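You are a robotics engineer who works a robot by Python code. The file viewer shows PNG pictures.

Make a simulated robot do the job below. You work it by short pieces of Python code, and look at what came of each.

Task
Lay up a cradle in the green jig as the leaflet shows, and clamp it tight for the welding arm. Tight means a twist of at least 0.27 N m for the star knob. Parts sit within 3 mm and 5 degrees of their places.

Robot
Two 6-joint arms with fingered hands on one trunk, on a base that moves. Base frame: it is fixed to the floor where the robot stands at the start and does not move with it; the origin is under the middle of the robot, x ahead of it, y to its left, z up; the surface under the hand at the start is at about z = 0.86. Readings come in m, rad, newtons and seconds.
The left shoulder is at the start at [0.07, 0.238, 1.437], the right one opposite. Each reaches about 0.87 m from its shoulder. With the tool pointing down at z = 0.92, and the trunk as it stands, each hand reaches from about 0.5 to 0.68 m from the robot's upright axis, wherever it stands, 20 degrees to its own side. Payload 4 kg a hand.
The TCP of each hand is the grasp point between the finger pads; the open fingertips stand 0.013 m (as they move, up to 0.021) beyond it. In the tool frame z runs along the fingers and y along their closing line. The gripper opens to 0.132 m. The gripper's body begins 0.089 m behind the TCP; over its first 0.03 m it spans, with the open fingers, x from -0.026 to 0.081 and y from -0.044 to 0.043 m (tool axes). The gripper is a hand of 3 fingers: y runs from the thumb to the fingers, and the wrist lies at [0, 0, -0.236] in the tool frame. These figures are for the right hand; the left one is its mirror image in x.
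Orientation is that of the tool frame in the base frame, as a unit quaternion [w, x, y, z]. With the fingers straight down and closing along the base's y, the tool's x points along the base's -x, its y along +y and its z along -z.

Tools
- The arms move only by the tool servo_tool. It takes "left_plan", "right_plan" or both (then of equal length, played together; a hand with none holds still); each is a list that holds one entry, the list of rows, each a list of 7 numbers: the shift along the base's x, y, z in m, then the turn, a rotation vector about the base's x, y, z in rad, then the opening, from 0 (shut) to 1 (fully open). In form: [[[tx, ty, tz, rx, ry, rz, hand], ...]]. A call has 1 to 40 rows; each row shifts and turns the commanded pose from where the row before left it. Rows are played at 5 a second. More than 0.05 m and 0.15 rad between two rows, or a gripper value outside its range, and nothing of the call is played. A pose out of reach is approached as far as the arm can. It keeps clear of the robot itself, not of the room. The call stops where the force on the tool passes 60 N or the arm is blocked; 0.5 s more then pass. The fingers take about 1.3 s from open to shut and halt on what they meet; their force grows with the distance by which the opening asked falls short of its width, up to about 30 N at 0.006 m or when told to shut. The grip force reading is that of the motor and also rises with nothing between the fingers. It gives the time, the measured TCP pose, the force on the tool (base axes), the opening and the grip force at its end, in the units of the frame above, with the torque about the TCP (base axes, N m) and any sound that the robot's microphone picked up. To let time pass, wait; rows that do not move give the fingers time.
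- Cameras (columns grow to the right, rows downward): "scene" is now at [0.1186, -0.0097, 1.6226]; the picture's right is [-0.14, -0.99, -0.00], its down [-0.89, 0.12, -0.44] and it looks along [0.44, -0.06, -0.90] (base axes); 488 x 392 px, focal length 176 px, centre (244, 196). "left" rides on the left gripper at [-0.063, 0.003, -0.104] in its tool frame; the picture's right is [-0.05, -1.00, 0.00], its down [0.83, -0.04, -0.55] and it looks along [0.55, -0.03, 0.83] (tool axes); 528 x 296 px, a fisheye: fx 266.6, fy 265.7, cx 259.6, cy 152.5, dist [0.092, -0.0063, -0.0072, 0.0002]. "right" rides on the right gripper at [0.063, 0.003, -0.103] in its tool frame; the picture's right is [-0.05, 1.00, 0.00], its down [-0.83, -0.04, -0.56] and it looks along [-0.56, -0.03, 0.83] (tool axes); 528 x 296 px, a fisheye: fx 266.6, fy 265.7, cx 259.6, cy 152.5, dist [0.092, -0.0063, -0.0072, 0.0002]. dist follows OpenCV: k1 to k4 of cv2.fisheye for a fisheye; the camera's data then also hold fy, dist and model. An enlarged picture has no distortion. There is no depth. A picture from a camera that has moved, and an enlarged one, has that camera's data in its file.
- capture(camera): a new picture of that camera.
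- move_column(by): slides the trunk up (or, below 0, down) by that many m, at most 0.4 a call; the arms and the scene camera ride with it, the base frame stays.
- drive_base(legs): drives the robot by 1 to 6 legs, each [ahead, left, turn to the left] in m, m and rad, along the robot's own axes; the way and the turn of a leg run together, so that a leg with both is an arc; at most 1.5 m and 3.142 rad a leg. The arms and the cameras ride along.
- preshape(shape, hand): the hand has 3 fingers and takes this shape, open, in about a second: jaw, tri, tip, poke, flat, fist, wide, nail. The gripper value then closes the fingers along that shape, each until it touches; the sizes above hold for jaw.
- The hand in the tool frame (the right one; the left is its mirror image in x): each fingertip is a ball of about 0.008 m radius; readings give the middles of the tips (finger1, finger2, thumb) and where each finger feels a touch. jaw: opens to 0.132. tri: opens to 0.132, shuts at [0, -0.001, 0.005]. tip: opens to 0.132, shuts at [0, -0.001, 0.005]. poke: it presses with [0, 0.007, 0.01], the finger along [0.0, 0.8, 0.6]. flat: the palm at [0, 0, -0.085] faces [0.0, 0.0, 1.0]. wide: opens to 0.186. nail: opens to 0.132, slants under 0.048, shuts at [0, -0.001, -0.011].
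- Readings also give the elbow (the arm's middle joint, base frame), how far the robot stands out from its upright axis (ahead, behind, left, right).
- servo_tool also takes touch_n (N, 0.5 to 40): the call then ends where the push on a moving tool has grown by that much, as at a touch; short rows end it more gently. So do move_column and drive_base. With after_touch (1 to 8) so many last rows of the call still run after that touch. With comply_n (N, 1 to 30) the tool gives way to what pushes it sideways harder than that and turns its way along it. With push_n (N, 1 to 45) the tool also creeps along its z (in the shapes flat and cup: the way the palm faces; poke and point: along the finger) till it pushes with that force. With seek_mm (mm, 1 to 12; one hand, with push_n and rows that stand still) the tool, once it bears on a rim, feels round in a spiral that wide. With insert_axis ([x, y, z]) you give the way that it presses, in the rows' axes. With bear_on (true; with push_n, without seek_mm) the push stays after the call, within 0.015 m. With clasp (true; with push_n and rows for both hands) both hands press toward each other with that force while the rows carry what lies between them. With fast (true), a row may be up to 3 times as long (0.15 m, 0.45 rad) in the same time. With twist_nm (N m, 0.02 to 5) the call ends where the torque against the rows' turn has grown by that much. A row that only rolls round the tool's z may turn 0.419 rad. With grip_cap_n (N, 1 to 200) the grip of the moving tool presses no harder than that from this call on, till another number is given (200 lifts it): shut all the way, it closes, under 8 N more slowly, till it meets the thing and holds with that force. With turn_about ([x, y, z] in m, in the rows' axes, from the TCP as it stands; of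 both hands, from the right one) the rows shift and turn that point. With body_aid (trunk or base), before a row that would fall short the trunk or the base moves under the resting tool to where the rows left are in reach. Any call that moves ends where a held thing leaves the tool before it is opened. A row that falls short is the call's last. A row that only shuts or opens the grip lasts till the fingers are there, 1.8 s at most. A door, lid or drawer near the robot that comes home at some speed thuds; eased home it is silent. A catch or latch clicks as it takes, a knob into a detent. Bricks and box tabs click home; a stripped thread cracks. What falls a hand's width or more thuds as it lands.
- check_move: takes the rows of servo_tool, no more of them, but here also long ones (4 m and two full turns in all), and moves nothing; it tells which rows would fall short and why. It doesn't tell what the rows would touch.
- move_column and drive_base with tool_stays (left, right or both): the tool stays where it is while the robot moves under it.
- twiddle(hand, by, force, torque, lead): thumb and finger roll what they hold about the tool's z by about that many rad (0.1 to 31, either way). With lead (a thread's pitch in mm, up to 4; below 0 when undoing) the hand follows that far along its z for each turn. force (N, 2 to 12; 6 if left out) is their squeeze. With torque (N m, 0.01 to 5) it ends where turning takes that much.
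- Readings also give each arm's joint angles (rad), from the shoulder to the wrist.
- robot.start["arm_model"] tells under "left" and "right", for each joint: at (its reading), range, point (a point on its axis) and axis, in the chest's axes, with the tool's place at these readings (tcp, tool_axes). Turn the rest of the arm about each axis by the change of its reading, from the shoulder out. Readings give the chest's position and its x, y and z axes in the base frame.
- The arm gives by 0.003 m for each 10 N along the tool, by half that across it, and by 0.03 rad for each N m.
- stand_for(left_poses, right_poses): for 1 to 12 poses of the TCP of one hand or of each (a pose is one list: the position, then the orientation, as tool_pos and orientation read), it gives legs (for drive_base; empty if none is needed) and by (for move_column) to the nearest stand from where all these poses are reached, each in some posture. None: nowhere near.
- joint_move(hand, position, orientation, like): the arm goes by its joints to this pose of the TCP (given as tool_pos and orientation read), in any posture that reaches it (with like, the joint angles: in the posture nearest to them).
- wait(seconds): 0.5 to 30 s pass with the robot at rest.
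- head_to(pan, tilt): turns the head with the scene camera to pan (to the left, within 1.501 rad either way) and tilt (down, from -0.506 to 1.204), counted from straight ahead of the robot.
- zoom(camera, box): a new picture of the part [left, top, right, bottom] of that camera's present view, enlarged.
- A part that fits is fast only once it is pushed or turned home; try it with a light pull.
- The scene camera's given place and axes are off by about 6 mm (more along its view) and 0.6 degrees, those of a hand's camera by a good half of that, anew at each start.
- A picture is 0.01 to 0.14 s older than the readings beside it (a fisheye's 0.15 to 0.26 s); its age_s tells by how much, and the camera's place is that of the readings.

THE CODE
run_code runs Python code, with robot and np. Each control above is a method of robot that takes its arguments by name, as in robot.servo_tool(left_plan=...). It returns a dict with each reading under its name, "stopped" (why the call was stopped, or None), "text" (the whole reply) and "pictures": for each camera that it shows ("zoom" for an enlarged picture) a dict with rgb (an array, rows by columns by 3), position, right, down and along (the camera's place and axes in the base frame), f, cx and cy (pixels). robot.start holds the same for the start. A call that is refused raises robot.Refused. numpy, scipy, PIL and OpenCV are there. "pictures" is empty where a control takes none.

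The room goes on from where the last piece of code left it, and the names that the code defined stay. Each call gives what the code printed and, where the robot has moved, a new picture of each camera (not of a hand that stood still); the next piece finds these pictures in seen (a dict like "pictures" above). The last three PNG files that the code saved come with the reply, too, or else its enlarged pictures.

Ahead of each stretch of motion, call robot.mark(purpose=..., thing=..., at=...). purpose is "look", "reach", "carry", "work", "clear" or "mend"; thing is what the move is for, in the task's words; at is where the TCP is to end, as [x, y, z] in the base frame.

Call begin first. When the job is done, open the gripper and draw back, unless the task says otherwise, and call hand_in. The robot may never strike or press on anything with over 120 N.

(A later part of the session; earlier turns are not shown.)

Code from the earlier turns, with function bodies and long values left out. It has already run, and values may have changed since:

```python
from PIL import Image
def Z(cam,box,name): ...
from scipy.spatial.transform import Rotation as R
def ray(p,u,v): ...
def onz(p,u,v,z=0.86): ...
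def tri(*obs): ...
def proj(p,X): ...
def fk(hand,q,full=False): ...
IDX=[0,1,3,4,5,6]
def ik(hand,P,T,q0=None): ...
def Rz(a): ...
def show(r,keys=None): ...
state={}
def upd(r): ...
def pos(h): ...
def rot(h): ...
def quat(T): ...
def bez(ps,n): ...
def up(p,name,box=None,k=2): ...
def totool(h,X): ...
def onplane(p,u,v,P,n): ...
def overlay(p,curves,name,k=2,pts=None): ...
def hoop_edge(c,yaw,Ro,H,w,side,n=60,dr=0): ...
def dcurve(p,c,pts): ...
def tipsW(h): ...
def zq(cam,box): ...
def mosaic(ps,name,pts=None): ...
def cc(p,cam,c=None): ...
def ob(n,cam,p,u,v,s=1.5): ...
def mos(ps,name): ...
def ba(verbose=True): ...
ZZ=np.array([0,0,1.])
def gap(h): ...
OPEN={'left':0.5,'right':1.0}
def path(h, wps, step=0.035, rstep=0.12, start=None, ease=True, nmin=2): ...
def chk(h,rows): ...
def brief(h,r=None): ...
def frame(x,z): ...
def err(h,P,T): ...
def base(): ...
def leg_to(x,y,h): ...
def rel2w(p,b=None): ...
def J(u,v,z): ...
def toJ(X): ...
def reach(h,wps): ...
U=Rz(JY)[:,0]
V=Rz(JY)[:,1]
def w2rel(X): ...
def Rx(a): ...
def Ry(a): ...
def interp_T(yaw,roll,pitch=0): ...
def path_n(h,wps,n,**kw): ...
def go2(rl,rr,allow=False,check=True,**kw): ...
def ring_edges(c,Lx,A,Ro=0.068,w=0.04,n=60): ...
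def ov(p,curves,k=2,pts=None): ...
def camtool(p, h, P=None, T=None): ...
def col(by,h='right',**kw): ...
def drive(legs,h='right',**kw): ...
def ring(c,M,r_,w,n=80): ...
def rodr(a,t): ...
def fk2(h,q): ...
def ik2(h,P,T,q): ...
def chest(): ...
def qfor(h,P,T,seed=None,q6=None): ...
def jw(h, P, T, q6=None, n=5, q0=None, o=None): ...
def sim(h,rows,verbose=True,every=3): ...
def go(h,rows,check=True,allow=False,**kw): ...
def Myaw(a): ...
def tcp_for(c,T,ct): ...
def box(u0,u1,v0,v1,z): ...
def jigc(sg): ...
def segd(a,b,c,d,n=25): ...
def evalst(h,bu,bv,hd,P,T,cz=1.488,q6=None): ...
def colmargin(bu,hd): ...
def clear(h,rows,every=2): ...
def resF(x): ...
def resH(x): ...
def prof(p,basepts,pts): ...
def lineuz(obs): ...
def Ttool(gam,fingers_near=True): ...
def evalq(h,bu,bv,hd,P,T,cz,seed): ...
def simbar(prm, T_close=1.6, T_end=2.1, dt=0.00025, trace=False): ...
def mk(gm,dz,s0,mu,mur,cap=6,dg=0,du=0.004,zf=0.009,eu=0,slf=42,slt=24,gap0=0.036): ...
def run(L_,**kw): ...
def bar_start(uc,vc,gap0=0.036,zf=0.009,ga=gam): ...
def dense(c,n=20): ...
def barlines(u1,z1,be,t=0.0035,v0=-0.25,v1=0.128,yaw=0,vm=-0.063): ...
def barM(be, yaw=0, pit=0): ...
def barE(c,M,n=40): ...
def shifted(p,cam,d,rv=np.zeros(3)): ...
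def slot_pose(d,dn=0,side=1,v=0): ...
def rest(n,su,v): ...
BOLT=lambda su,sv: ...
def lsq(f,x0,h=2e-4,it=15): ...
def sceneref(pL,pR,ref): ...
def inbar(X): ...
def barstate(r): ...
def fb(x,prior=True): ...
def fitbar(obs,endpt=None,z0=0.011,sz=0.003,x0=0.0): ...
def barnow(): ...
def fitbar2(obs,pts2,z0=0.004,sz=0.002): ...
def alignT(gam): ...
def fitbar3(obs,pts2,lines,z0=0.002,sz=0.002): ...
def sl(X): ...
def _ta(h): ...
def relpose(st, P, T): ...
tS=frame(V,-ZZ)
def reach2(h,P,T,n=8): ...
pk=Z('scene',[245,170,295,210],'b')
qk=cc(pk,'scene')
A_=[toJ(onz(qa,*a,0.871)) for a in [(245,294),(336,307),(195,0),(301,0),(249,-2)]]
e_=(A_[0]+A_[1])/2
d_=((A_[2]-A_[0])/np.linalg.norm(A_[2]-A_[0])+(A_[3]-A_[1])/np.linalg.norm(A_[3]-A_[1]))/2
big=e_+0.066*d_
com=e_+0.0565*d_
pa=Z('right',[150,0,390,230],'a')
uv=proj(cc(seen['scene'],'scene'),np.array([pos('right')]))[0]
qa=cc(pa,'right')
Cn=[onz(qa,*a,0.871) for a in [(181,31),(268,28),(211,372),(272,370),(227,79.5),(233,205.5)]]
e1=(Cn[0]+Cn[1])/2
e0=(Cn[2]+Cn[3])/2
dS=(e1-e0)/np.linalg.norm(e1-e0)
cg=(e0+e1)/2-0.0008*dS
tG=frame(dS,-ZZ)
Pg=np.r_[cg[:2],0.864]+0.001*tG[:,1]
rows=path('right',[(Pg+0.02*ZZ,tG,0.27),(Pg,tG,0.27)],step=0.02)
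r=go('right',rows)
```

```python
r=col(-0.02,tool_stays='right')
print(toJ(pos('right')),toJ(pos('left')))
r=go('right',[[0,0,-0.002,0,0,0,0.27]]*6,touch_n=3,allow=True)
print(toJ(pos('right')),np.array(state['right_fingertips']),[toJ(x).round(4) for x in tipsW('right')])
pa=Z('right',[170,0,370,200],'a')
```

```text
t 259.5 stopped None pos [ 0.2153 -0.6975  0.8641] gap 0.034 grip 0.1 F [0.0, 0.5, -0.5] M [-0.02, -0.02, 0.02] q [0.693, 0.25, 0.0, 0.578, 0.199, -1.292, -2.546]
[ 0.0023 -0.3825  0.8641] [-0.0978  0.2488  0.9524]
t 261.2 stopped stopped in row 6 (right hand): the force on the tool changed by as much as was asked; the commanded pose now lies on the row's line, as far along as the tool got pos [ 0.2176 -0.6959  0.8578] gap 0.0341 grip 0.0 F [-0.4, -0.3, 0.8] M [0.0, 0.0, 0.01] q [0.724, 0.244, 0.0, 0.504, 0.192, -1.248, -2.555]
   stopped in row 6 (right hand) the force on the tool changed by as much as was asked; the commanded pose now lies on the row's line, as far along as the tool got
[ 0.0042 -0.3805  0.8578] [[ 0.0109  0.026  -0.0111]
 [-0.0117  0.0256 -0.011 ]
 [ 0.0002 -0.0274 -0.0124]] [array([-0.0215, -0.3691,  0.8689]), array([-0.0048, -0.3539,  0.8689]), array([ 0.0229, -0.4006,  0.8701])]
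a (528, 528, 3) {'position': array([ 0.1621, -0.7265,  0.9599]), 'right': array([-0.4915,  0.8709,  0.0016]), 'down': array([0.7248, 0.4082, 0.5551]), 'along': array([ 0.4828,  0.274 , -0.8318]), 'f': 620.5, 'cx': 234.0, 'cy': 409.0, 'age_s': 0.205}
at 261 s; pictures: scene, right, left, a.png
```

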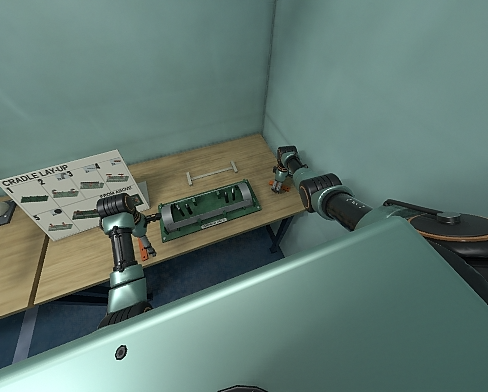

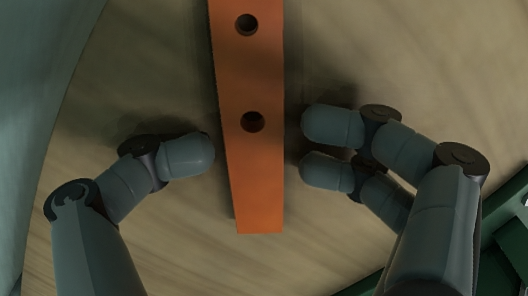

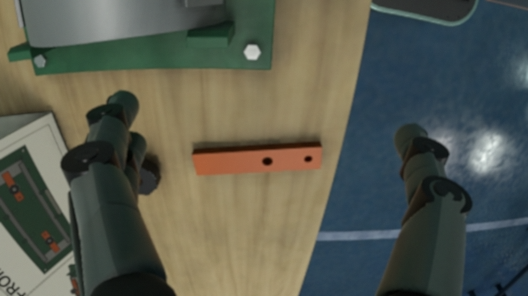

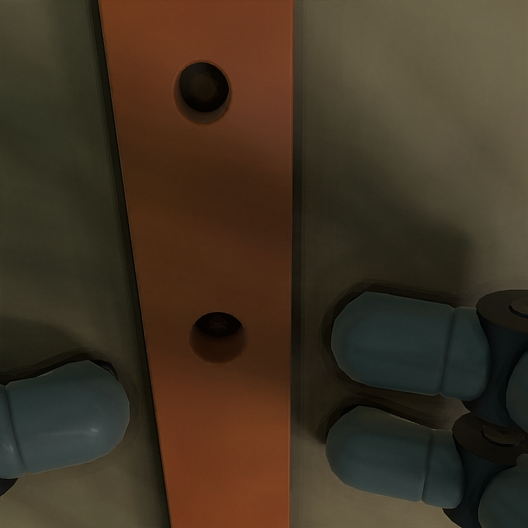

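```python
T0=rot('right');dv=np.r_[cg[:2],0]-np.r_[pos('right')[:2],0];dx=(dv@dS)*dS;print(dv@dS,dv@T0[:,1])
w=np.radians(-1.5)*T0[:,0]
r=go('right',[list(dx/2)+list(w/2)+[0.27]]*2)
r=go('right',[[0,0,0,0,0,0,0.27],[0,0,0,0,0,0,0.27],[0,0,0,0,0,0,0],[0,0,0,0,0,0,0],[0,0,0,0,0,0,0],[0,0,0,0,0,0,0]],grip_cap_n=10,push_n=4,allow=True)
print(toJ(pos('right')),np.array(state['right_fingertips']),[toJ(x).round(4) for x in tipsW('right')])
pa=Z('right',[170,0,370,200],'a')
```

```text
0.0039785589189403735 -0.001459761319882923
t 262.5 stopped None pos [ 0.2115 -0.6992  0.8569] gap 0.0341 grip 0.1 F [0.1, -0.6, 0.0] M [-0.01, -0.01, 0.03] q [0.73, 0.255, 0.0, 0.49, 0.211, -1.258, -2.573]
t 264.2 stopped None pos [ 0.2116 -0.6987  0.8565] gap 0.0212 grip 10.4 F [0.9, -0.4, 2.2] M [0.03, -0.02, 0.04] q [0.754, 0.253, 0.0, 0.438, 0.206, -1.236, -2.578]
   left_mean force [0.08, -0.22, -0.12]
   right_mean force [0.13, -0.32, 3.01]
   right_touch [[0.0119, 0.0116, -0.01], [-0.0115, 0.0104, -0.0109], [-0.0002, -0.0152, -0.0111]]
[-0.0011 -0.3844  0.8565] [[ 0.0121  0.0176 -0.012 ]
 [-0.012   0.0173 -0.0118]
 [ 0.0002 -0.0205 -0.0138]] [array([-0.0218, -0.3801,  0.869 ]), array([-0.004 , -0.3638,  0.8687]), array([ 0.013 , -0.3997,  0.8698])]
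a (528, 528, 3) {'position': array([ 0.1592, -0.7323,  0.9595]), 'right': array([-0.4903,  0.8711,  0.026 ]), 'down': array([0.7349, 0.3973, 0.5496]), 'along': array([ 0.4684,  0.2886, -0.835 ]), 'f': 620.5, 'cx': 234.0, 'cy': 409.0, 'age_s': 0.212}
at 264 s; pictures: scene, right, a.png
```

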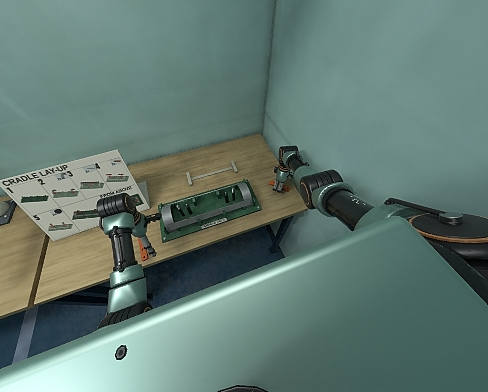

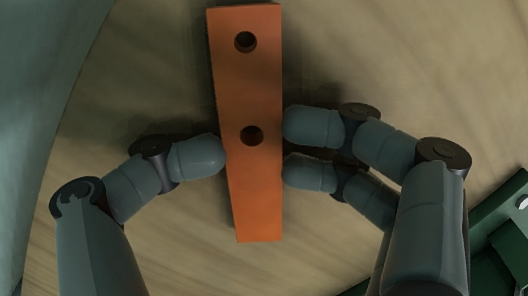

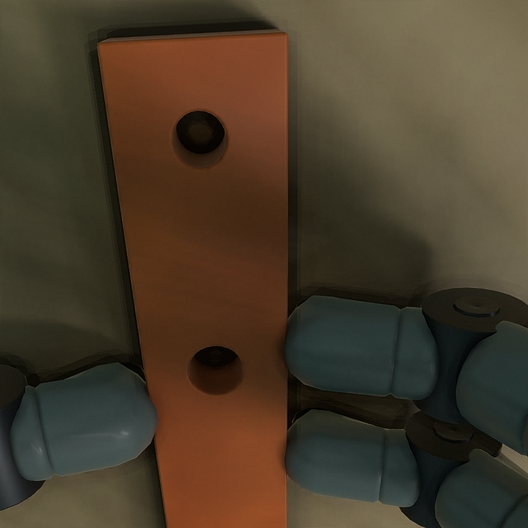

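```python
robot.mark(purpose='carry',thing='orange strap',at=[float(a) for a in J(0,-0.135,0.937)])
r=go('right',[[0,0,0.005,0,0,0,0],[0,0,0.007,0,0,0,0],[0,0,0.005,0,0,0,0]])
print(toJ(pos('right')),np.array(state['right_fingertips']))
pa2=Z('right',[170,0,370,200],'a')
```

```text
t 265.8 stopped None pos [ 0.2123 -0.6986  0.8733] gap 0.0184 grip 10.4 F [-0.1, -0.4, -2.8] M [-0.01, 0.0, 0.01] q [0.688, 0.262, 0.0, 0.614, 0.22, -1.347, -2.553]
   right_touch [[0.0116, 0.0101, -0.0108], [-0.0117, 0.01, -0.0111], [0.0003, -0.0138, -0.012]]
[-0.0005 -0.3842  0.8733] [[ 0.0112  0.0162 -0.0113]
 [-0.0123  0.017  -0.0108]
 [ 0.     -0.0196 -0.0117]]
a (528, 528, 3) {'position': array([ 0.1595, -0.7319,  0.9775]), 'right': array([-0.4904,  0.8711,  0.0272]), 'down': array([0.7343, 0.3962, 0.5513]), 'along': array([ 0.4695,  0.2903, -0.8338]), 'f': 620.5, 'cx': 234.0, 'cy': 409.0, 'age_s': 0.214}
at 266 s; pictures: scene, right, a.png
```

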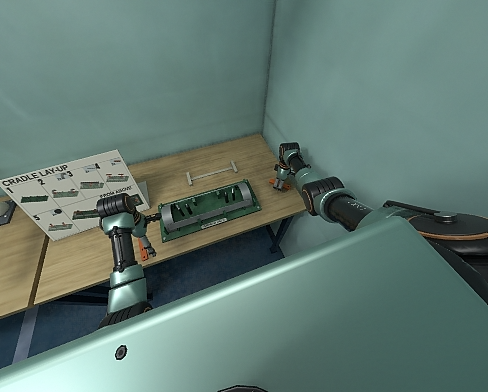

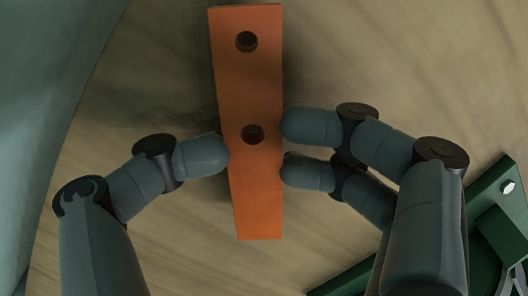

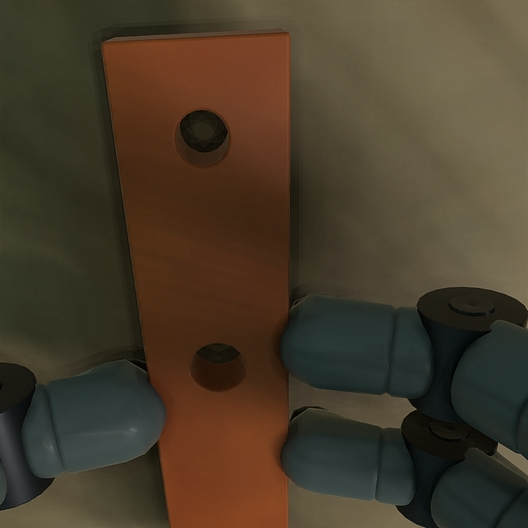

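```python
r=go('right',[[0,0,0,0,0,0,0]]*3,grip_cap_n=18)
print(np.array(state['right_fingertips']))
pa3=zq('right',[200,20,320,250])
r=upd(robot.wait(seconds=1.5));brief('right',r)
pa4=zq('right',[200,20,320,250])
mos([pa3,pa4],'a')
pa5=Z('right',[170,0,370,200],'b')
def orange(p):
    a=p['rgb'].astype(float);return (a[...,0]>1.6*a[...,2])&(a[...,0]>1.45*a[...,1])
for p in (pa3,pa4):
    m=orange(p);ys=np.where(m.sum(1)>20)[0];print(ys.min(),ys.max(),m.sum(),[int(m[y].sum()) for y in (150,200,400,480)])
```

```text
t 266.5 stopped None pos [ 0.2122 -0.6987  0.8731] gap 0.0185 grip 17.9 F [0.2, -0.4, -1.3] M [0.01, 0.0, 0.02] q [0.688, 0.262, 0.0, 0.614, 0.22, -1.347, -2.553]
   left_mean force [-0.18, -0.05, 0.17]
   right_mean force [0.16, -0.14, -2.18]
   right_touch [[0.0116, 0.0121, -0.0111], [-0.0116, 0.0112, -0.0109], [-0.0003, -0.0126, -0.0127]]
[[ 0.0112  0.0162 -0.0113]
 [-0.0127  0.0164 -0.0111]
 [-0.0002 -0.0188 -0.0116]]
t 268.0 stopped None pos [ 0.2134 -0.6987  0.8722] gap 0.0185 grip 17.9 F [0.6, 0.3, -2.7] M [0.0, 0.0, -0.03] q [0.695, 0.262, 0.0, 0.602, 0.218, -1.34, -2.555]
   left_mean force [0.3, 0.23, 0.09]
   right_mean force [-0.03, -0.03, -2.03]
   right_touch [[0.0124, 0.0106, -0.0107], [-0.0122, 0.0111, -0.0109], [0.0002, -0.0124, -0.012]]
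b (528, 528, 3) {'position': array([ 0.16  , -0.7324,  0.9769]), 'right': array([-0.4908,  0.8709,  0.0259]), 'down': array([0.7352, 0.3981, 0.5486]), 'along': array([ 0.4674,  0.2883, -0.8357]), 'f': 620.5, 'cx': 234.0, 'cy': 409.0, 'age_s': 0.216}
0 502 64399 [149, 142, 114, 100]
0 502 64296 [148, 142, 113, 100]
at 268 s; pictures: scene, a.png, b.png
```

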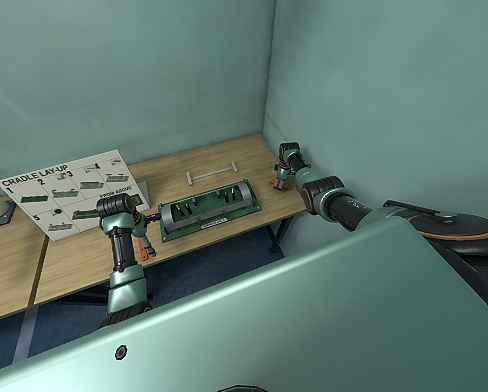

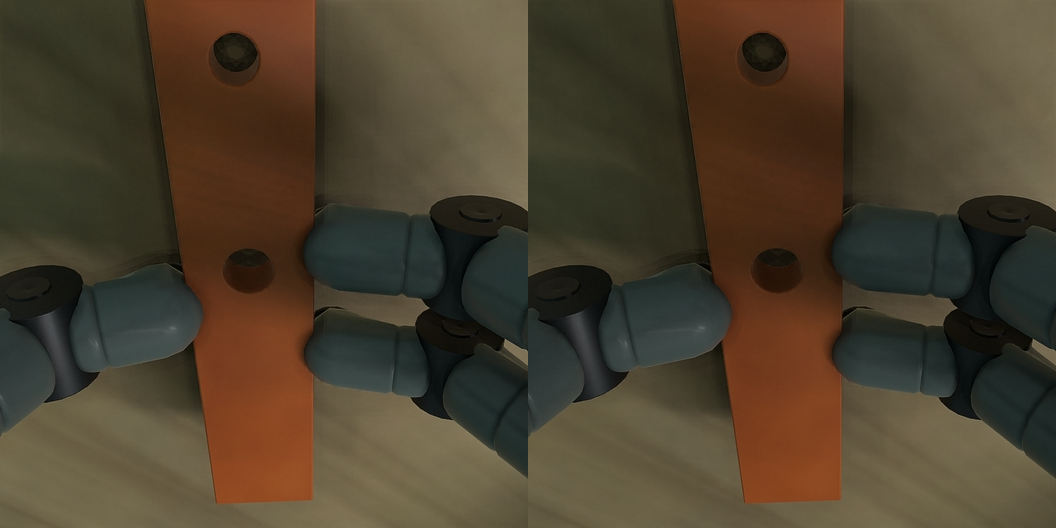

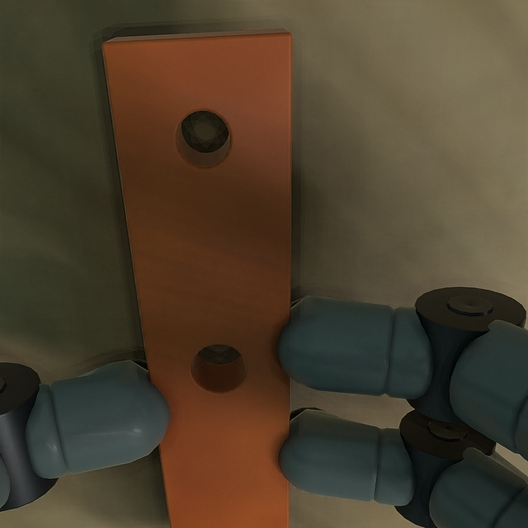

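```python
SP=dict(big=(0,0,0),small=(0.0362,0,0),hL=(0.0483,0.012,0),hR=(0.0483,-0.012,0),pL=(-0.0663,0.012,0),pR=(-0.0663,-0.012,0))
def fitstrap(h,obs,z0=-0.013,sz=0.002,sroll=0.03):
    # strap frame: x to the small hole, z up, origin at the big hole on the top face; L is +y
    P,T=pos(h),rot(h);sg=1 if h=='right' else -1
    M0=np.array([[sg,0,0],[0,-sg,0],[0,0,-1.]]).T
    def mk(x): return P+T@x[:3],T@R.from_rotvec(x[3:6]).as_matrix()@M0
    def f(x):
        c,M=mk(x)
        o=[proj(cc(p,h),c+M@np.array(SP[k]))[0]-uv for p,k,uv in obs]
        return np.r_[np.concatenate(o),(x[2]-z0)/sz,x[3]/sroll]
    x,res=lsq(f,[sg*0.008,0,z0,0,0,0]);print('big hole tool',x[:3],'rot',np.degrees(x[3:]).round(1),res.round(1))
    c,M=mk(x);return x[:3],T.T@M
# picture left is tool -y = strap +y for the right hand
st_c,st_M=fitstrap('right',[(pa5,'hL',(103,41)),(pa5,'hR',(291,33)),(pa5,'small',(203.5,139)),(pa5,'big',(218,368.5)),(pa4,'pL',(217,502)),(pa4,'pR',(312,499))])
print((rot('right')@st_M).round(3))
def strap_pose(h,side,zb,du=0,dv=0,yaw=0):
    Mw=Rz(yaw)@np.array([-side*V,np.cross(ZZ,-side*V),ZZ]).T
    T=Mw@st_M.T;return J(du,side*0.1275+dv,zb+0.010)-T@st_c,T
Pq,Tq=strap_pose('right',-1,0.974);print(toJ(Pq),Tq.round(3))
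P0=pos('right');T0=rot('right');ang=R.from_matrix(Tq@T0.T).as_rotvec();print(np.degrees(ang))
Tf=lambda s:R.from_rotvec(ang*s).as_matrix()@T0
rows=path('right',[(J(0.0,-0.365,0.93),Tf(0.12),0),(J(0,-0.29,0.978),Tf(0.42),0),(J(0,-0.19,0.982),Tf(0.82),0),(Pq,Tq,0)],step=0.03,rstep=0.14)
print(len(rows));sim('right',rows,every=2);print(chk('right',rows))
```

```text
big hole tool [ 0.0087 -0.0012 -0.014 ] rot [ 0.   0.1 -0. ] [-0.4  0.9  0.4 -0.7 -0.1  0.4  0.6 -1.  -1.  -0.1  0.3  0.3 -0.5  0. ]
[[-0.845  0.535  0.022]
 [-0.535 -0.845 -0.02 ]
 [ 0.008 -0.028  1.   ]]
[ 0.0012 -0.1362  0.97  ] [[ 0.189  0.982  0.   ]
 [ 0.982 -0.189 -0.002]
 [-0.002  0.001 -1.   ]]
[  -2.0346    0.6715 -133.1883]
18
1 J [ 0.0002 -0.371   0.9185] [ 0.62  0.26  0.86  0.23 -1.53 -2.3 ] 0.0 elbow [-0.302 -0.314  1.205] wrist [ 0.005 -0.375  1.155]
3 J [-0.0002 -0.3468  0.9501] [ 0.58  0.23  1.04  0.21 -1.65 -1.97] 0.0 elbow [-0.31  -0.306  1.195] wrist [ 0.004 -0.351  1.186]
5 J [-0.0001 -0.3159  0.9707] [ 0.57  0.18  1.15  0.17 -1.73 -1.65] 0.0 elbow [-0.312 -0.29   1.189] wrist [ 0.003 -0.32   1.207]
7 J [-0.     -0.285   0.9784] [ 0.56  0.12  1.2   0.12 -1.77 -1.35] 0.0 elbow [-0.313 -0.27   1.184] wrist [ 0.002 -0.289  1.215]
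9 J [-0.0001 -0.2563  0.9803] [ 0.55  0.06  1.22  0.06 -1.78 -1.05] 0.0 elbow [-0.314 -0.25   1.181] wrist [ 0.001 -0.26   1.217]
11 J [-0.0002 -0.2276  0.9815] [ 0.54 -0.01  1.24  0.   -1.79 -0.75] 0.0 elbow [-0.314 -0.229  1.18 ] wrist [ 0.    -0.23   1.218]
13 J [-0.0001 -0.1972  0.982 ] [ 0.55 -0.08  1.23 -0.06 -1.78 -0.46] 0.0 elbow [-0.315 -0.207  1.181] wrist [-0.    -0.199  1.218]
15 J [ 0.0005 -0.1635  0.9779] [ 0.55 -0.15  1.2  -0.13 -1.76 -0.16] 0.0 elbow [-0.315 -0.183  1.184] wrist [ 0.    -0.164  1.214]
17 J [ 0.0012 -0.1362  0.97  ] [ 0.56 -0.21  1.15 -0.18 -1.72  0.08] 0.0 elbow [-0.314 -0.166  1.189] wrist [ 0.001 -0.136  1.206]
True
at 268 s; pictures: scene
```

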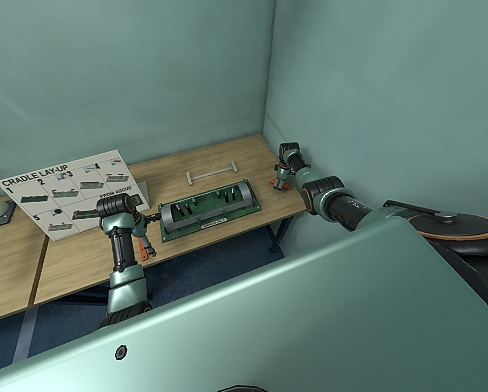

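```python
r=go('right',rows)
print(toJ(pos('right')),np.array(state['right_fingertips']))
pa5=Z('right',[170,0,370,200],'a')
pa4=zq('right',[200,20,320,250])
uv=proj(cc(seen['scene'],'scene'),np.array([J(0,-0.125,0.965)]))[0]
pb=Z('scene',[int(uv[0]-22),int(uv[1]-18),int(uv[0]+22),int(uv[1]+18)],'b')
Image.fromarray(pa4['rgb']).save('c.png')
```

```text
t 272.7 stopped None pos [ 0.2583 -0.4557  0.9698] gap 0.0184 grip 17.5 F [0.7, 0.5, -1.9] M [0.02, 0.02, -0.02] q [0.548, -0.211, 0.0, 1.18, -0.187, -1.737, 0.077]
   right_touch [[0.0119, 0.0112, -0.0104], [-0.0124, 0.0108, -0.0112], [0.0002, -0.0125, -0.012]]
[-0.0011 -0.1369  0.9698] [[ 0.0112  0.0162 -0.0113]
 [-0.0127  0.0164 -0.0111]
 [-0.0002 -0.0188 -0.0116]]
a (528, 528, 3) {'position': array([ 0.2745, -0.3927,  1.0743]), 'right': array([ 0.9705, -0.2411, -0.0042]), 'down': array([-0.1975, -0.805 ,  0.5594]), 'along': array([-0.1383, -0.542 , -0.8289]), 'f': 620.5, 'cx': 234.0, 'cy': 409.0, 'age_s': 0.222}
b (392, 488, 3) {'position': array([-0.1633, -0.2533,  1.6307]), 'right': array([-0.5176, -0.8556,  0.0013]), 'down': array([-0.7209,  0.4354, -0.5392]), 'along': array([ 0.4608, -0.28  , -0.8422]), 'f': 1921.3, 'cx': 374.7, 'cy': 272.2, 'age_s': 0.025}
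at 273 s; pictures: scene, right, a.png, b.png, c.png
```

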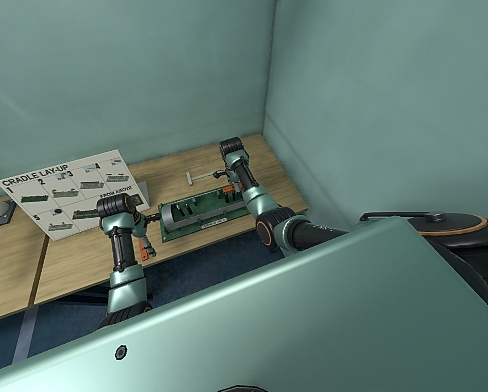

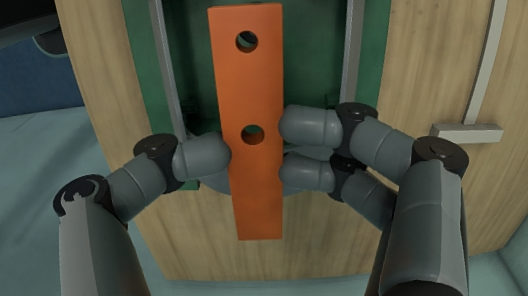

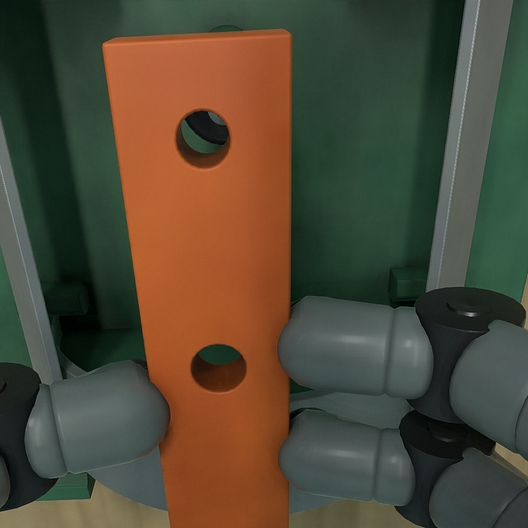

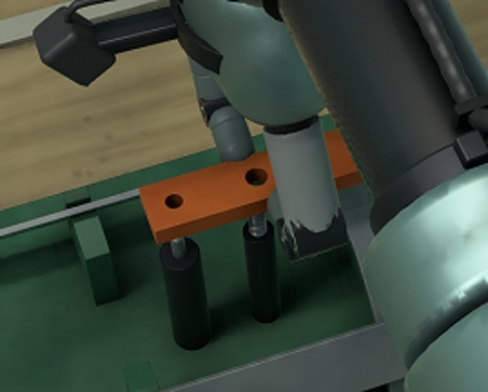

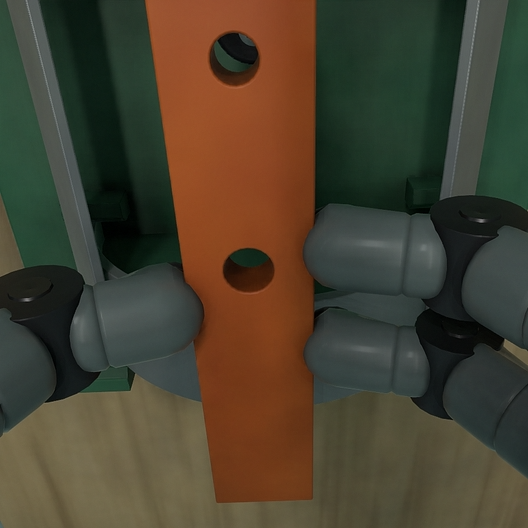

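```python
ph=zq('right',[222,0,272,58])
def circ(c,r,n=40): t=np.linspace(0,2*np.pi,n);return np.array(c)+r*(np.outer(np.cos(t),U)+np.outer(np.sin(t),V))
def jigc(s): return [circ(J(0,s*0.092,0.954),0.002),circ(J(0,s*0.092,0.952),0.003),circ(J(0,s*0.092,0.9405),0.009),circ(J(0,s*0.092,0.8725),0.009),circ(J(0,s*0.1275,0.9675),0.004),circ(J(0,s*0.1275,0.94),0.007),circ(J(0,s*0.1275,0.8725),0.007)]
def strapc(h):
    c=pos(h)+rot(h)@st_c;M=rot(h)@st_M;w=lambda a:c+M@np.array(a)
    return [circ(c,0.00475),circ(w(SP['small']),0.00365),dense(np.array([w(SP[k]) for k in('hL','hR','pR','pL','hL')])),dense(np.array([w(SP[k])-0.01*M[:,2] for k in('hL','hR','pR','pL','hL')]))]
overlay(cc(ph,'right'),jigc(-1)+strapc('right')[:2],'a')
Eb=[barE(*slot_pose(0,0,s_)) for s_ in(1,-1)]
overlay(cc(pa5,'right'),jigc(-1)+[E_[k][2:26] for E_ in Eb for k in('E2t','E2b')],'b')
overlay(cc(pb,'scene'),jigc(-1)+strapc('right'),'c')
```

```text
at 273 s; pictures: a.png, b.png, c.png
```

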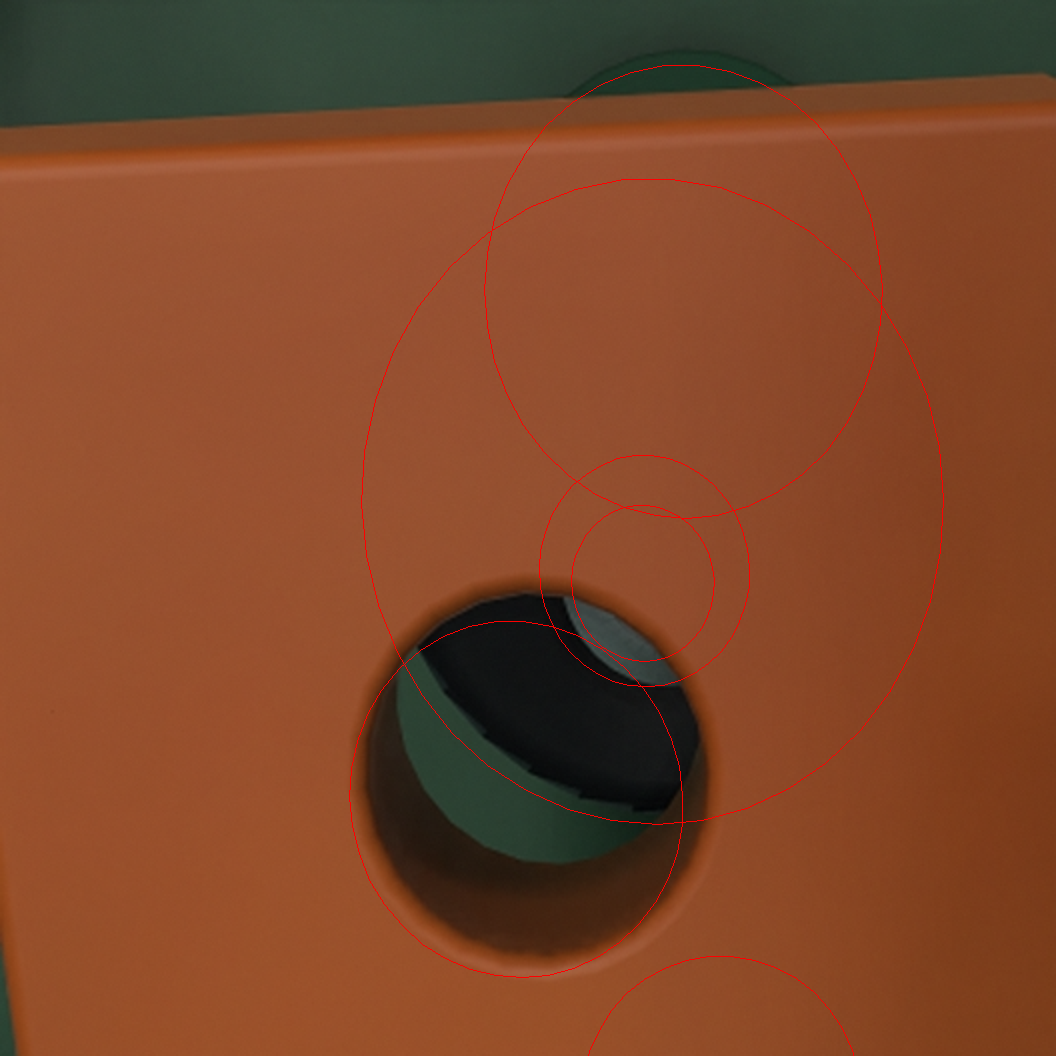

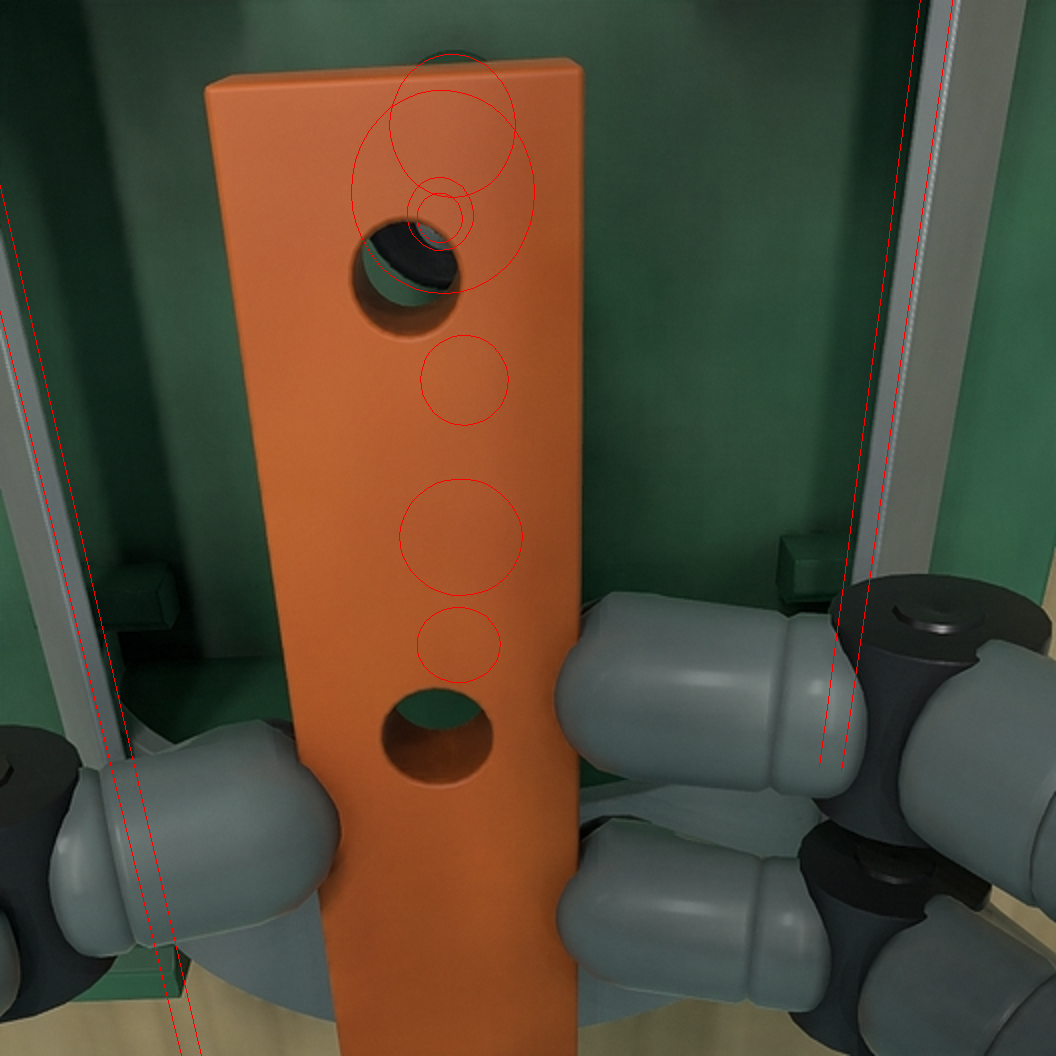

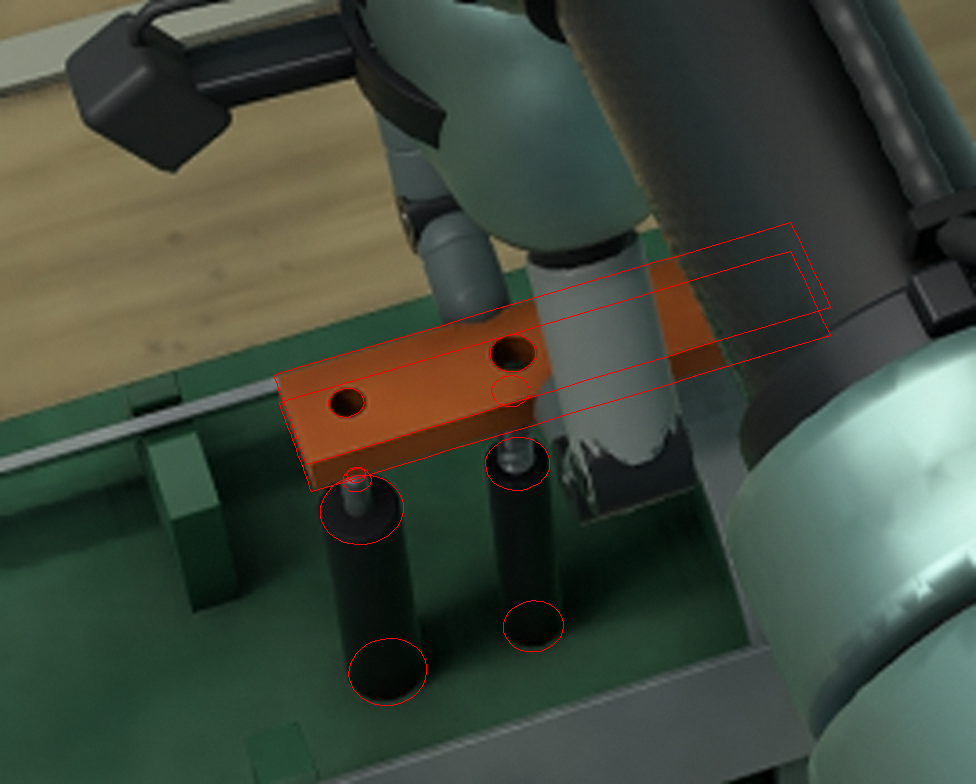

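```python
def holes(h):
    c=pos(h)+rot(h)@st_c;M=rot(h)@st_M
    return toJ(c-0.01*M[:,2]),toJ(c+M@np.array(SP['small'])-0.01*M[:,2]),np.degrees(np.arctan2(M[:,0]@U,abs(M[:,0]@V)))
print(holes('right'))
Pq,Tq=strap_pose('right',-1,0.9705,du=0.0002,dv=-0.0002)
d=Pq-pos('right');w=R.from_matrix(Tq@rot('right').T).as_rotvec();print(d@U,d@V,d[2],np.degrees(w))
rows=[list(d/2)+list(w/2)+[0]]*2+[[0,0,-0.002,0,0,0,0]]*5
r=go('right',rows,touch_n=4,allow=True)
print(holes('right'))
ph=zq('right',[222,0,272,58]);overlay(cc(ph,'right'),jigc(-1)+strapc('right')[:2],'a')
pa5=Z('right',[170,0,370,200],'b')
```

```text
(array([-0.0022, -0.1282,  0.9738]), array([-0.0022, -0.092 ,  0.9737]), np.float64(0.13604825779389934))
0.00247570818295883 0.0005315219071873366 -0.0032859399674721734 [ 0.1044 -0.2724  0.1364]
t 274.5 stopped None pos [ 0.2605 -0.4556  0.9573] gap 0.0184 grip 18.3 F [0.5, 0.4, -1.4] M [0.0, 0.03, 0.0] q [0.555, -0.204, 0.0, 1.127, -0.178, -1.691, 0.084]
   right_touch [[0.0126, 0.0112, -0.0107], [-0.0119, 0.0116, -0.011], [-0.0003, -0.0133, -0.0121]]
(array([-0.0001, -0.1277,  0.9613]), array([-0.    , -0.0915,  0.9612]), np.float64(0.13604825779389934))
b (528, 528, 3) {'position': array([ 0.2774, -0.3941,  1.0603]), 'right': array([ 0.9708, -0.2398, -0.0021]), 'down': array([-0.1978, -0.8059,  0.5579]), 'along': array([-0.1354, -0.5412, -0.8299]), 'f': 620.5, 'cx': 234.0, 'cy': 409.0, 'age_s': 0.192}
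at 275 s; pictures: scene, right, a.png, b.png
```

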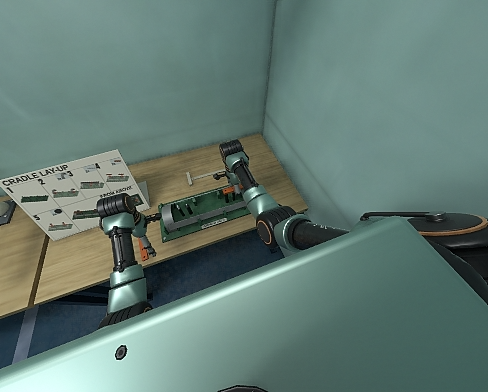

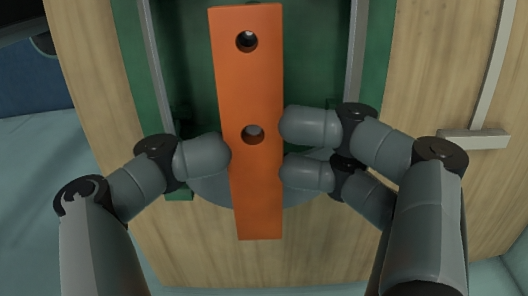

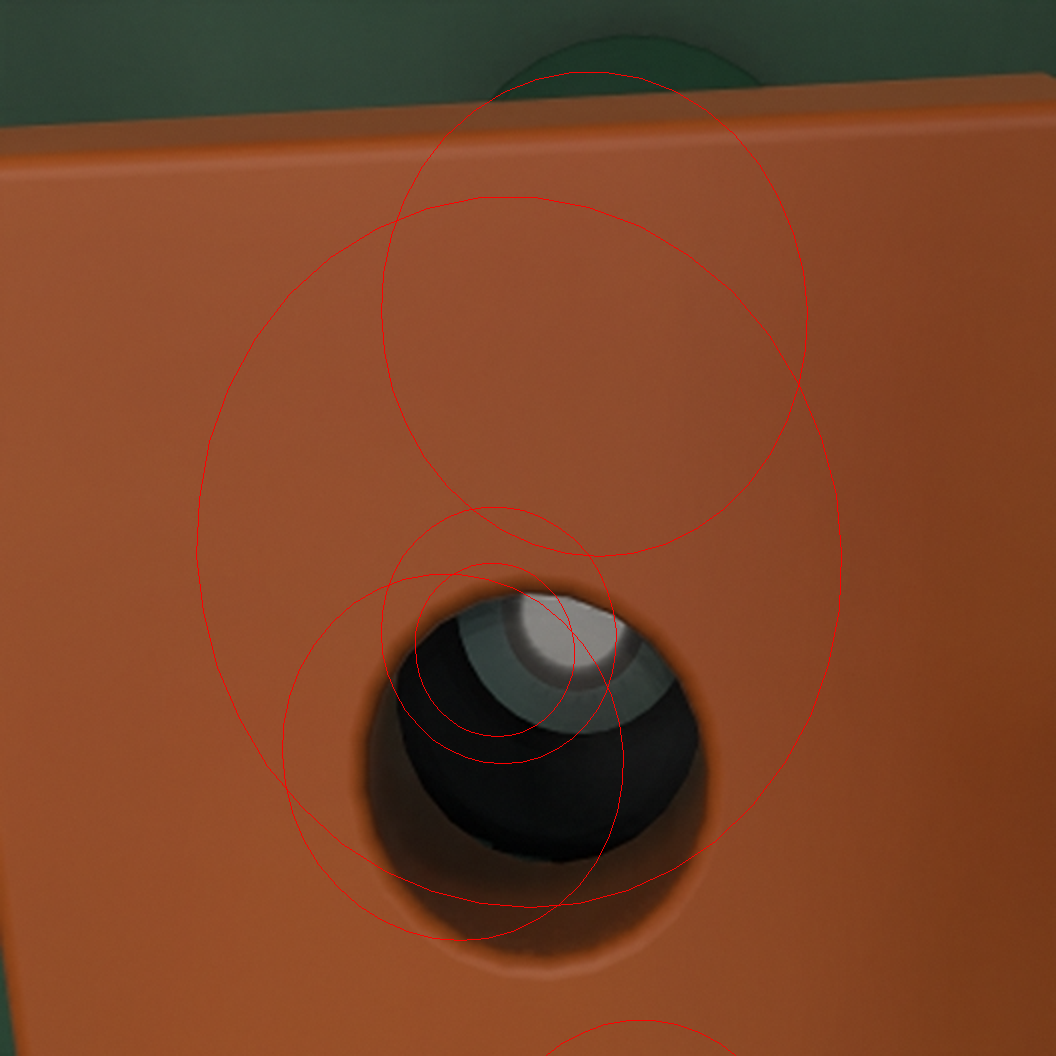

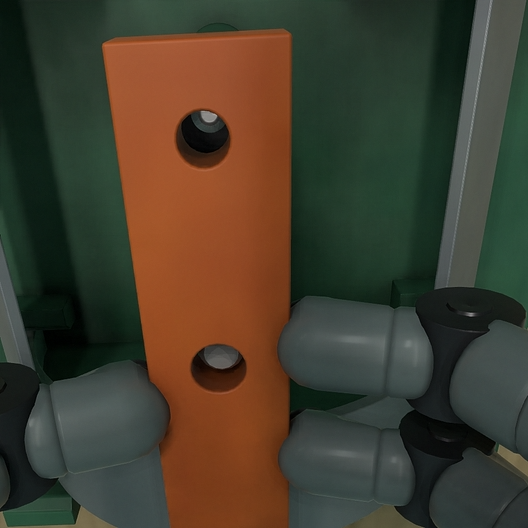

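```python
rows=[list(0.0004*V-0.003*ZZ)+[0,0,0,0]]+[[0,0,-0.004,0,0,0,0]]*3+[[0,0,-0.002,0,0,0,0]]*5
r=go('right',rows,touch_n=5,allow=True)
print(holes('right'))
pa5=Z('right',[170,0,370,200],'a')
pb=Z('scene',[int(uv[0]-22),int(uv[1]-14),int(uv[0]+22),int(uv[1]+22)],'b')
```

```text
t 276.9 stopped stopped in row 9 (right hand): the force on the tool changed by as much as was asked; the commanded pose now lies on the row's line, as far along as the tool got pos [ 0.2617 -0.4556  0.9368] gap 0.0184 grip 17.6 F [1.1, 0.2, -1.5] M [-0.06, -0.01, 0.0] q [0.559, -0.197, 0.0, 1.063, -0.173, -1.63, 0.091]
   right_touch [[0.0119, 0.0106, -0.0104], [-0.0113, 0.0111, -0.0107], [-0.0002, -0.013, -0.0122]]
   stopped in row 9 (right hand) the force on the tool changed by as much as was asked; the commanded pose now lies on the row's line, as far along as the tool got
(array([ 0.0011, -0.1275,  0.9408]), array([ 0.0012, -0.0913,  0.9407]), np.float64(0.13604825779389934))
a (528, 528, 3) {'position': array([ 0.2782, -0.3935,  1.0407]), 'right': array([ 0.9705, -0.2414, -0.0024]), 'down': array([-0.1984, -0.8034,  0.5613]), 'along': array([-0.1374, -0.5443, -0.8276]), 'f': 620.5, 'cx': 234.0, 'cy': 409.0, 'age_s': 0.201}
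b (392, 488, 3) {'position': array([-0.1632, -0.253 ,  1.6306]), 'right': array([-0.5176, -0.8556,  0.0015]), 'down': array([-0.721 ,  0.4353, -0.5392]), 'along': array([ 0.4607, -0.2802, -0.8422]), 'f': 1921.3, 'cx': 374.7, 'cy': 228.7, 'age_s': 0.037}
at 277 s; pictures: scene, right, a.png, b.png
```

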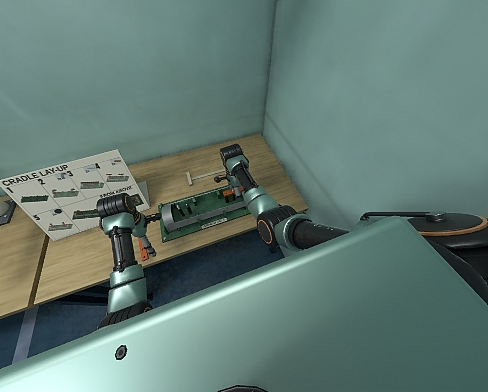

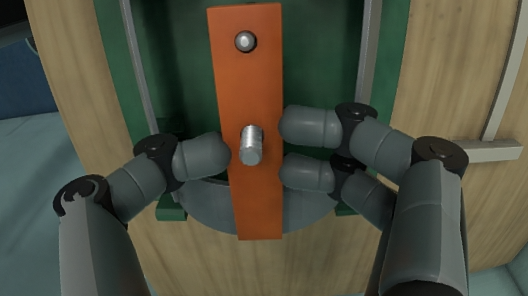

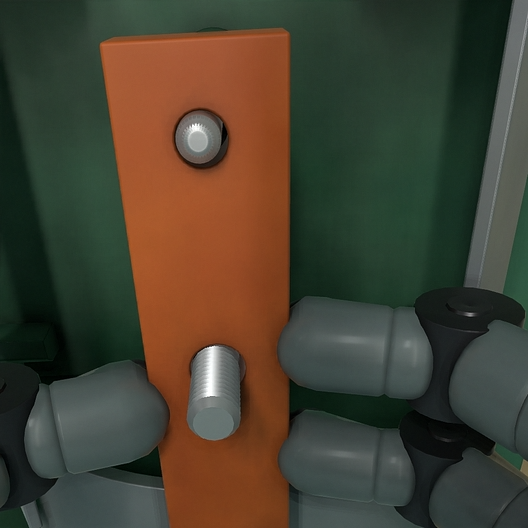

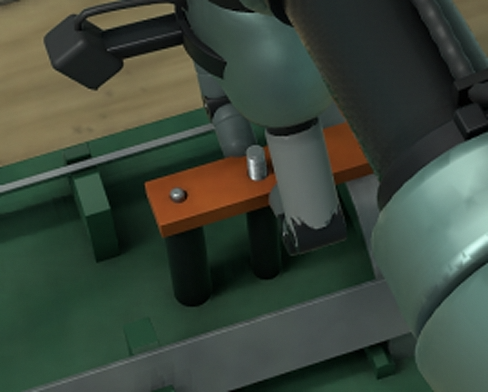

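```python
pB=Z('left',[180,115,340,200],'a')
pB2=Z('scene',[128,232,168,270],'b')
```

```text
a (528, 528, 3) {'position': array([ 0.2293, -0.1244,  1.0548]), 'right': array([-0.9903,  0.1389,  0.0043]), 'down': array([0.1175, 0.8195, 0.5609]), 'along': array([ 0.0744,  0.556 , -0.8279]), 'f': 853.9, 'cx': 262.4, 'cy': 246.9, 'age_s': 0.205}
b (392, 488, 3) {'position': array([-0.1632, -0.253 ,  1.6306]), 'right': array([-0.5176, -0.8556,  0.0015]), 'down': array([-0.721 ,  0.4353, -0.5392]), 'along': array([ 0.4607, -0.2802, -0.8422]), 'f': 1820.2, 'cx': 1234.3, 'cy': -371.4, 'age_s': 0.037}
at 277 s; pictures: a.png, b.png
```

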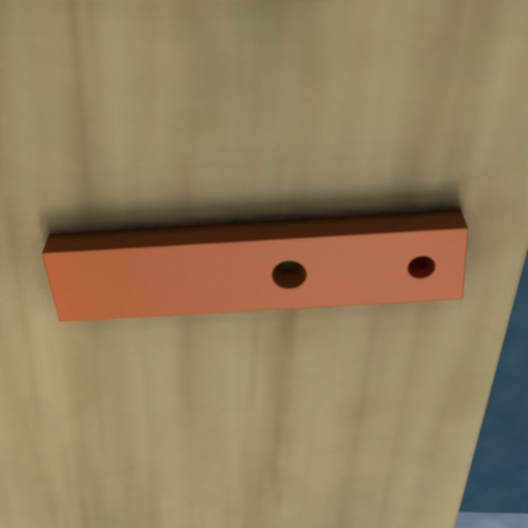

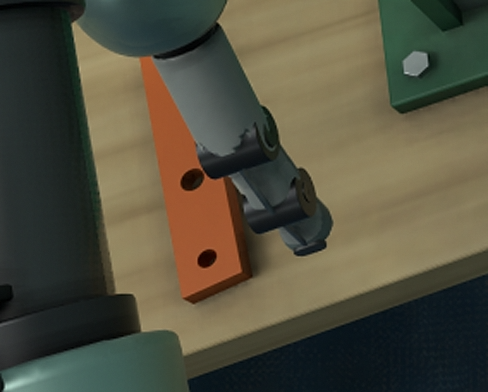

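```python
qa=cc(pB,'left');qb=cc(pB2,'scene')
print([toJ(onz(qa,*a,0.871)).round(4) for a in [(289,274),(421,267),(43,253),(59,321),(468,228),(463,298)]])
print([toJ(onz(qb,*a,0.871)).round(4) for a in [(191,179),(207,258)]])
bg=onz(qb,191,179,0.871);sm=onz(qb,207,258,0.871)
Cn=[onz(qa,*a,0.871) for a in [(43,253),(59,321),(468,228),(463,298)]]
dS=(Cn[2]+Cn[3]-Cn[0]-Cn[1]);dS/=np.linalg.norm(dS);print(np.degrees(np.arctan2(dS@V,dS@U)))
cg=(bg+onz(qa,289,274,0.871))/2-0.0095*dS;print(toJ(cg))
tG=frame(-dS,-ZZ);tG=R.from_rotvec(np.radians(-1.5)*tG[:,0]).as_matrix()@tG
robot.mark(purpose='reach',thing='second orange strap',at=[float(cg[0]),float(cg[1]),0.858])
r=upd(robot.preshape(shape='nail',hand='left'));OPEN['left']=1.0
PL0,TL0=pos('left'),rot('left');ang=R.from_matrix(tG@TL0.T).as_rotvec();print(np.degrees(ang))
rl=path('left',[(J(-0.096,0.30,0.945),R.from_rotvec(ang*0.55).as_matrix()@TL0,0.4),(np.r_[cg[:2],0.895],tG,0.27)],step=0.02,rstep=0.135)
PR0,TR0=pos('right'),rot('right')
rr=[[0,0,0,0,0,0,0.28]]*2+path_n('right',[(PR0+0.035*ZZ,TR0,0.28),(J(-0.03,-0.18,0.995),TR0,0.28),(J(-0.095,-0.25,1.0),TR0,0.28)],len(rl)-2,start=(PR0,TR0,0.28))
print(len(rl),len(rr));sim('left',rl);sim('right',rr)
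r=go2(rl,rr,grip_cap_n=200)
print(np.array(state['left_fingertips']))
pa=Z('left',[150,0,390,230],'a')
pb=Z('scene',[int(uv[0]-22),int(uv[1]-14),int(uv[0]+22),int(uv[1]+22)],'b')
```

```text
[array([-0.1003,  0.3197,  0.871 ]), array([-0.1359,  0.3159,  0.871 ]), array([-0.0341,  0.3155,  0.871 ]), array([-0.0362,  0.3388,  0.871 ]), array([-0.1464,  0.3028,  0.871 ]), array([-0.1492,  0.3259,  0.871 ])]
[array([-0.101 ,  0.3216,  0.871 ]), array([-0.1369,  0.3171,  0.871 ])]
-173.53701869916847
[-0.0912  0.3217  0.871 ]
[ -1.9222  -0.7195 -83.3631]
12 12
2 J [-0.0971  0.2739  0.9512] [ 0.2   0.09  1.64  0.09 -1.84 -0.32] 0.0 elbow [-0.409  0.274  1.131] wrist [-0.097  0.273  1.188]
5 J [-0.0963  0.2967  0.9462] [ 0.2   0.17  1.62  0.17 -1.81 -0.71] 0.0 elbow [-0.411  0.298  1.134] wrist [-0.098  0.298  1.183]
8 J [-0.0941  0.3126  0.9276] [ 0.2   0.21  1.55  0.22 -1.74 -1.12] 0.0 elbow [-0.411  0.311  1.136] wrist [-0.096  0.317  1.164]
11 J [-0.0912  0.3217  0.895 ] [ 0.21  0.22  1.43  0.24 -1.64 -1.48] 0.0 elbow [-0.409  0.314  1.138] wrist [-0.092  0.328  1.131]
2 J [ 0.0022 -0.1362  0.9494] [ 0.57 -0.2   1.08 -0.17 -1.66  0.09] 0.0 elbow [-0.312 -0.168  1.189] wrist [ 0.003 -0.135  1.186]
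5 J [-0.016  -0.1616  0.9905] [ 0.5  -0.17  1.32 -0.16 -1.83  0.04] 0.0 elbow [-0.327 -0.177  1.176] wrist [-0.015 -0.161  1.227]
8 J [-0.0573 -0.2115  0.9984] [ 0.37 -0.06  1.56 -0.07 -1.94 -0.  ] 0.0 elbow [-0.362 -0.211  1.151] wrist [-0.056 -0.21   1.235]
11 J [-0.095 -0.25   1.   ] [ 0.26  0.05  1.72  0.05 -1.99  0.  ] 0.0 elbow [-0.395 -0.248  1.136] wrist [-0.094 -0.249  1.236]
t 280.7 stopped None pos [0.2544 0.0107 0.893 ] gap 0.036 grip 0.0 F [0.2, 0.1, -0.4] M [0.01, 0.03, -0.01] q [0.209, 0.216, 0.0, 1.431, 0.239, -1.646, -1.478]
t 280.7 stopped None pos [ 0.1458 -0.5486  0.9999] gap 0.0372 grip 0.1 F [0.4, -0.3, 0.3] M [-0.01, -0.03, 0.02] q [0.262, 0.052, 0.0, 1.731, 0.051, -1.993, 0.003]
[[-0.012   0.0236 -0.0108]
 [ 0.0117  0.0251 -0.011 ]
 [ 0.0005 -0.027  -0.012 ]]
a (528, 528, 3) {'position': array([0.1926, 0.0136, 0.9972]), 'right': array([ 0.022 ,  0.9994, -0.0261]), 'down': array([ 0.837 , -0.0041,  0.5473]), 'along': array([ 0.5469, -0.0339, -0.8366]), 'f': 507.7, 'cx': 238.1, 'cy': 353.3, 'age_s': 0.22}
b (392, 488, 3) {'position': array([-0.1643, -0.2534,  1.6308]), 'right': array([-0.5176, -0.8556,  0.0009]), 'down': array([-0.7206,  0.4354, -0.5396]), 'along': array([ 0.4613, -0.28  , -0.8419]), 'f': 1921.3, 'cx': 374.7, 'cy': 228.7, 'age_s': 0.018}
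at 281 s; pictures: scene, right, left, a.png, b.png
```

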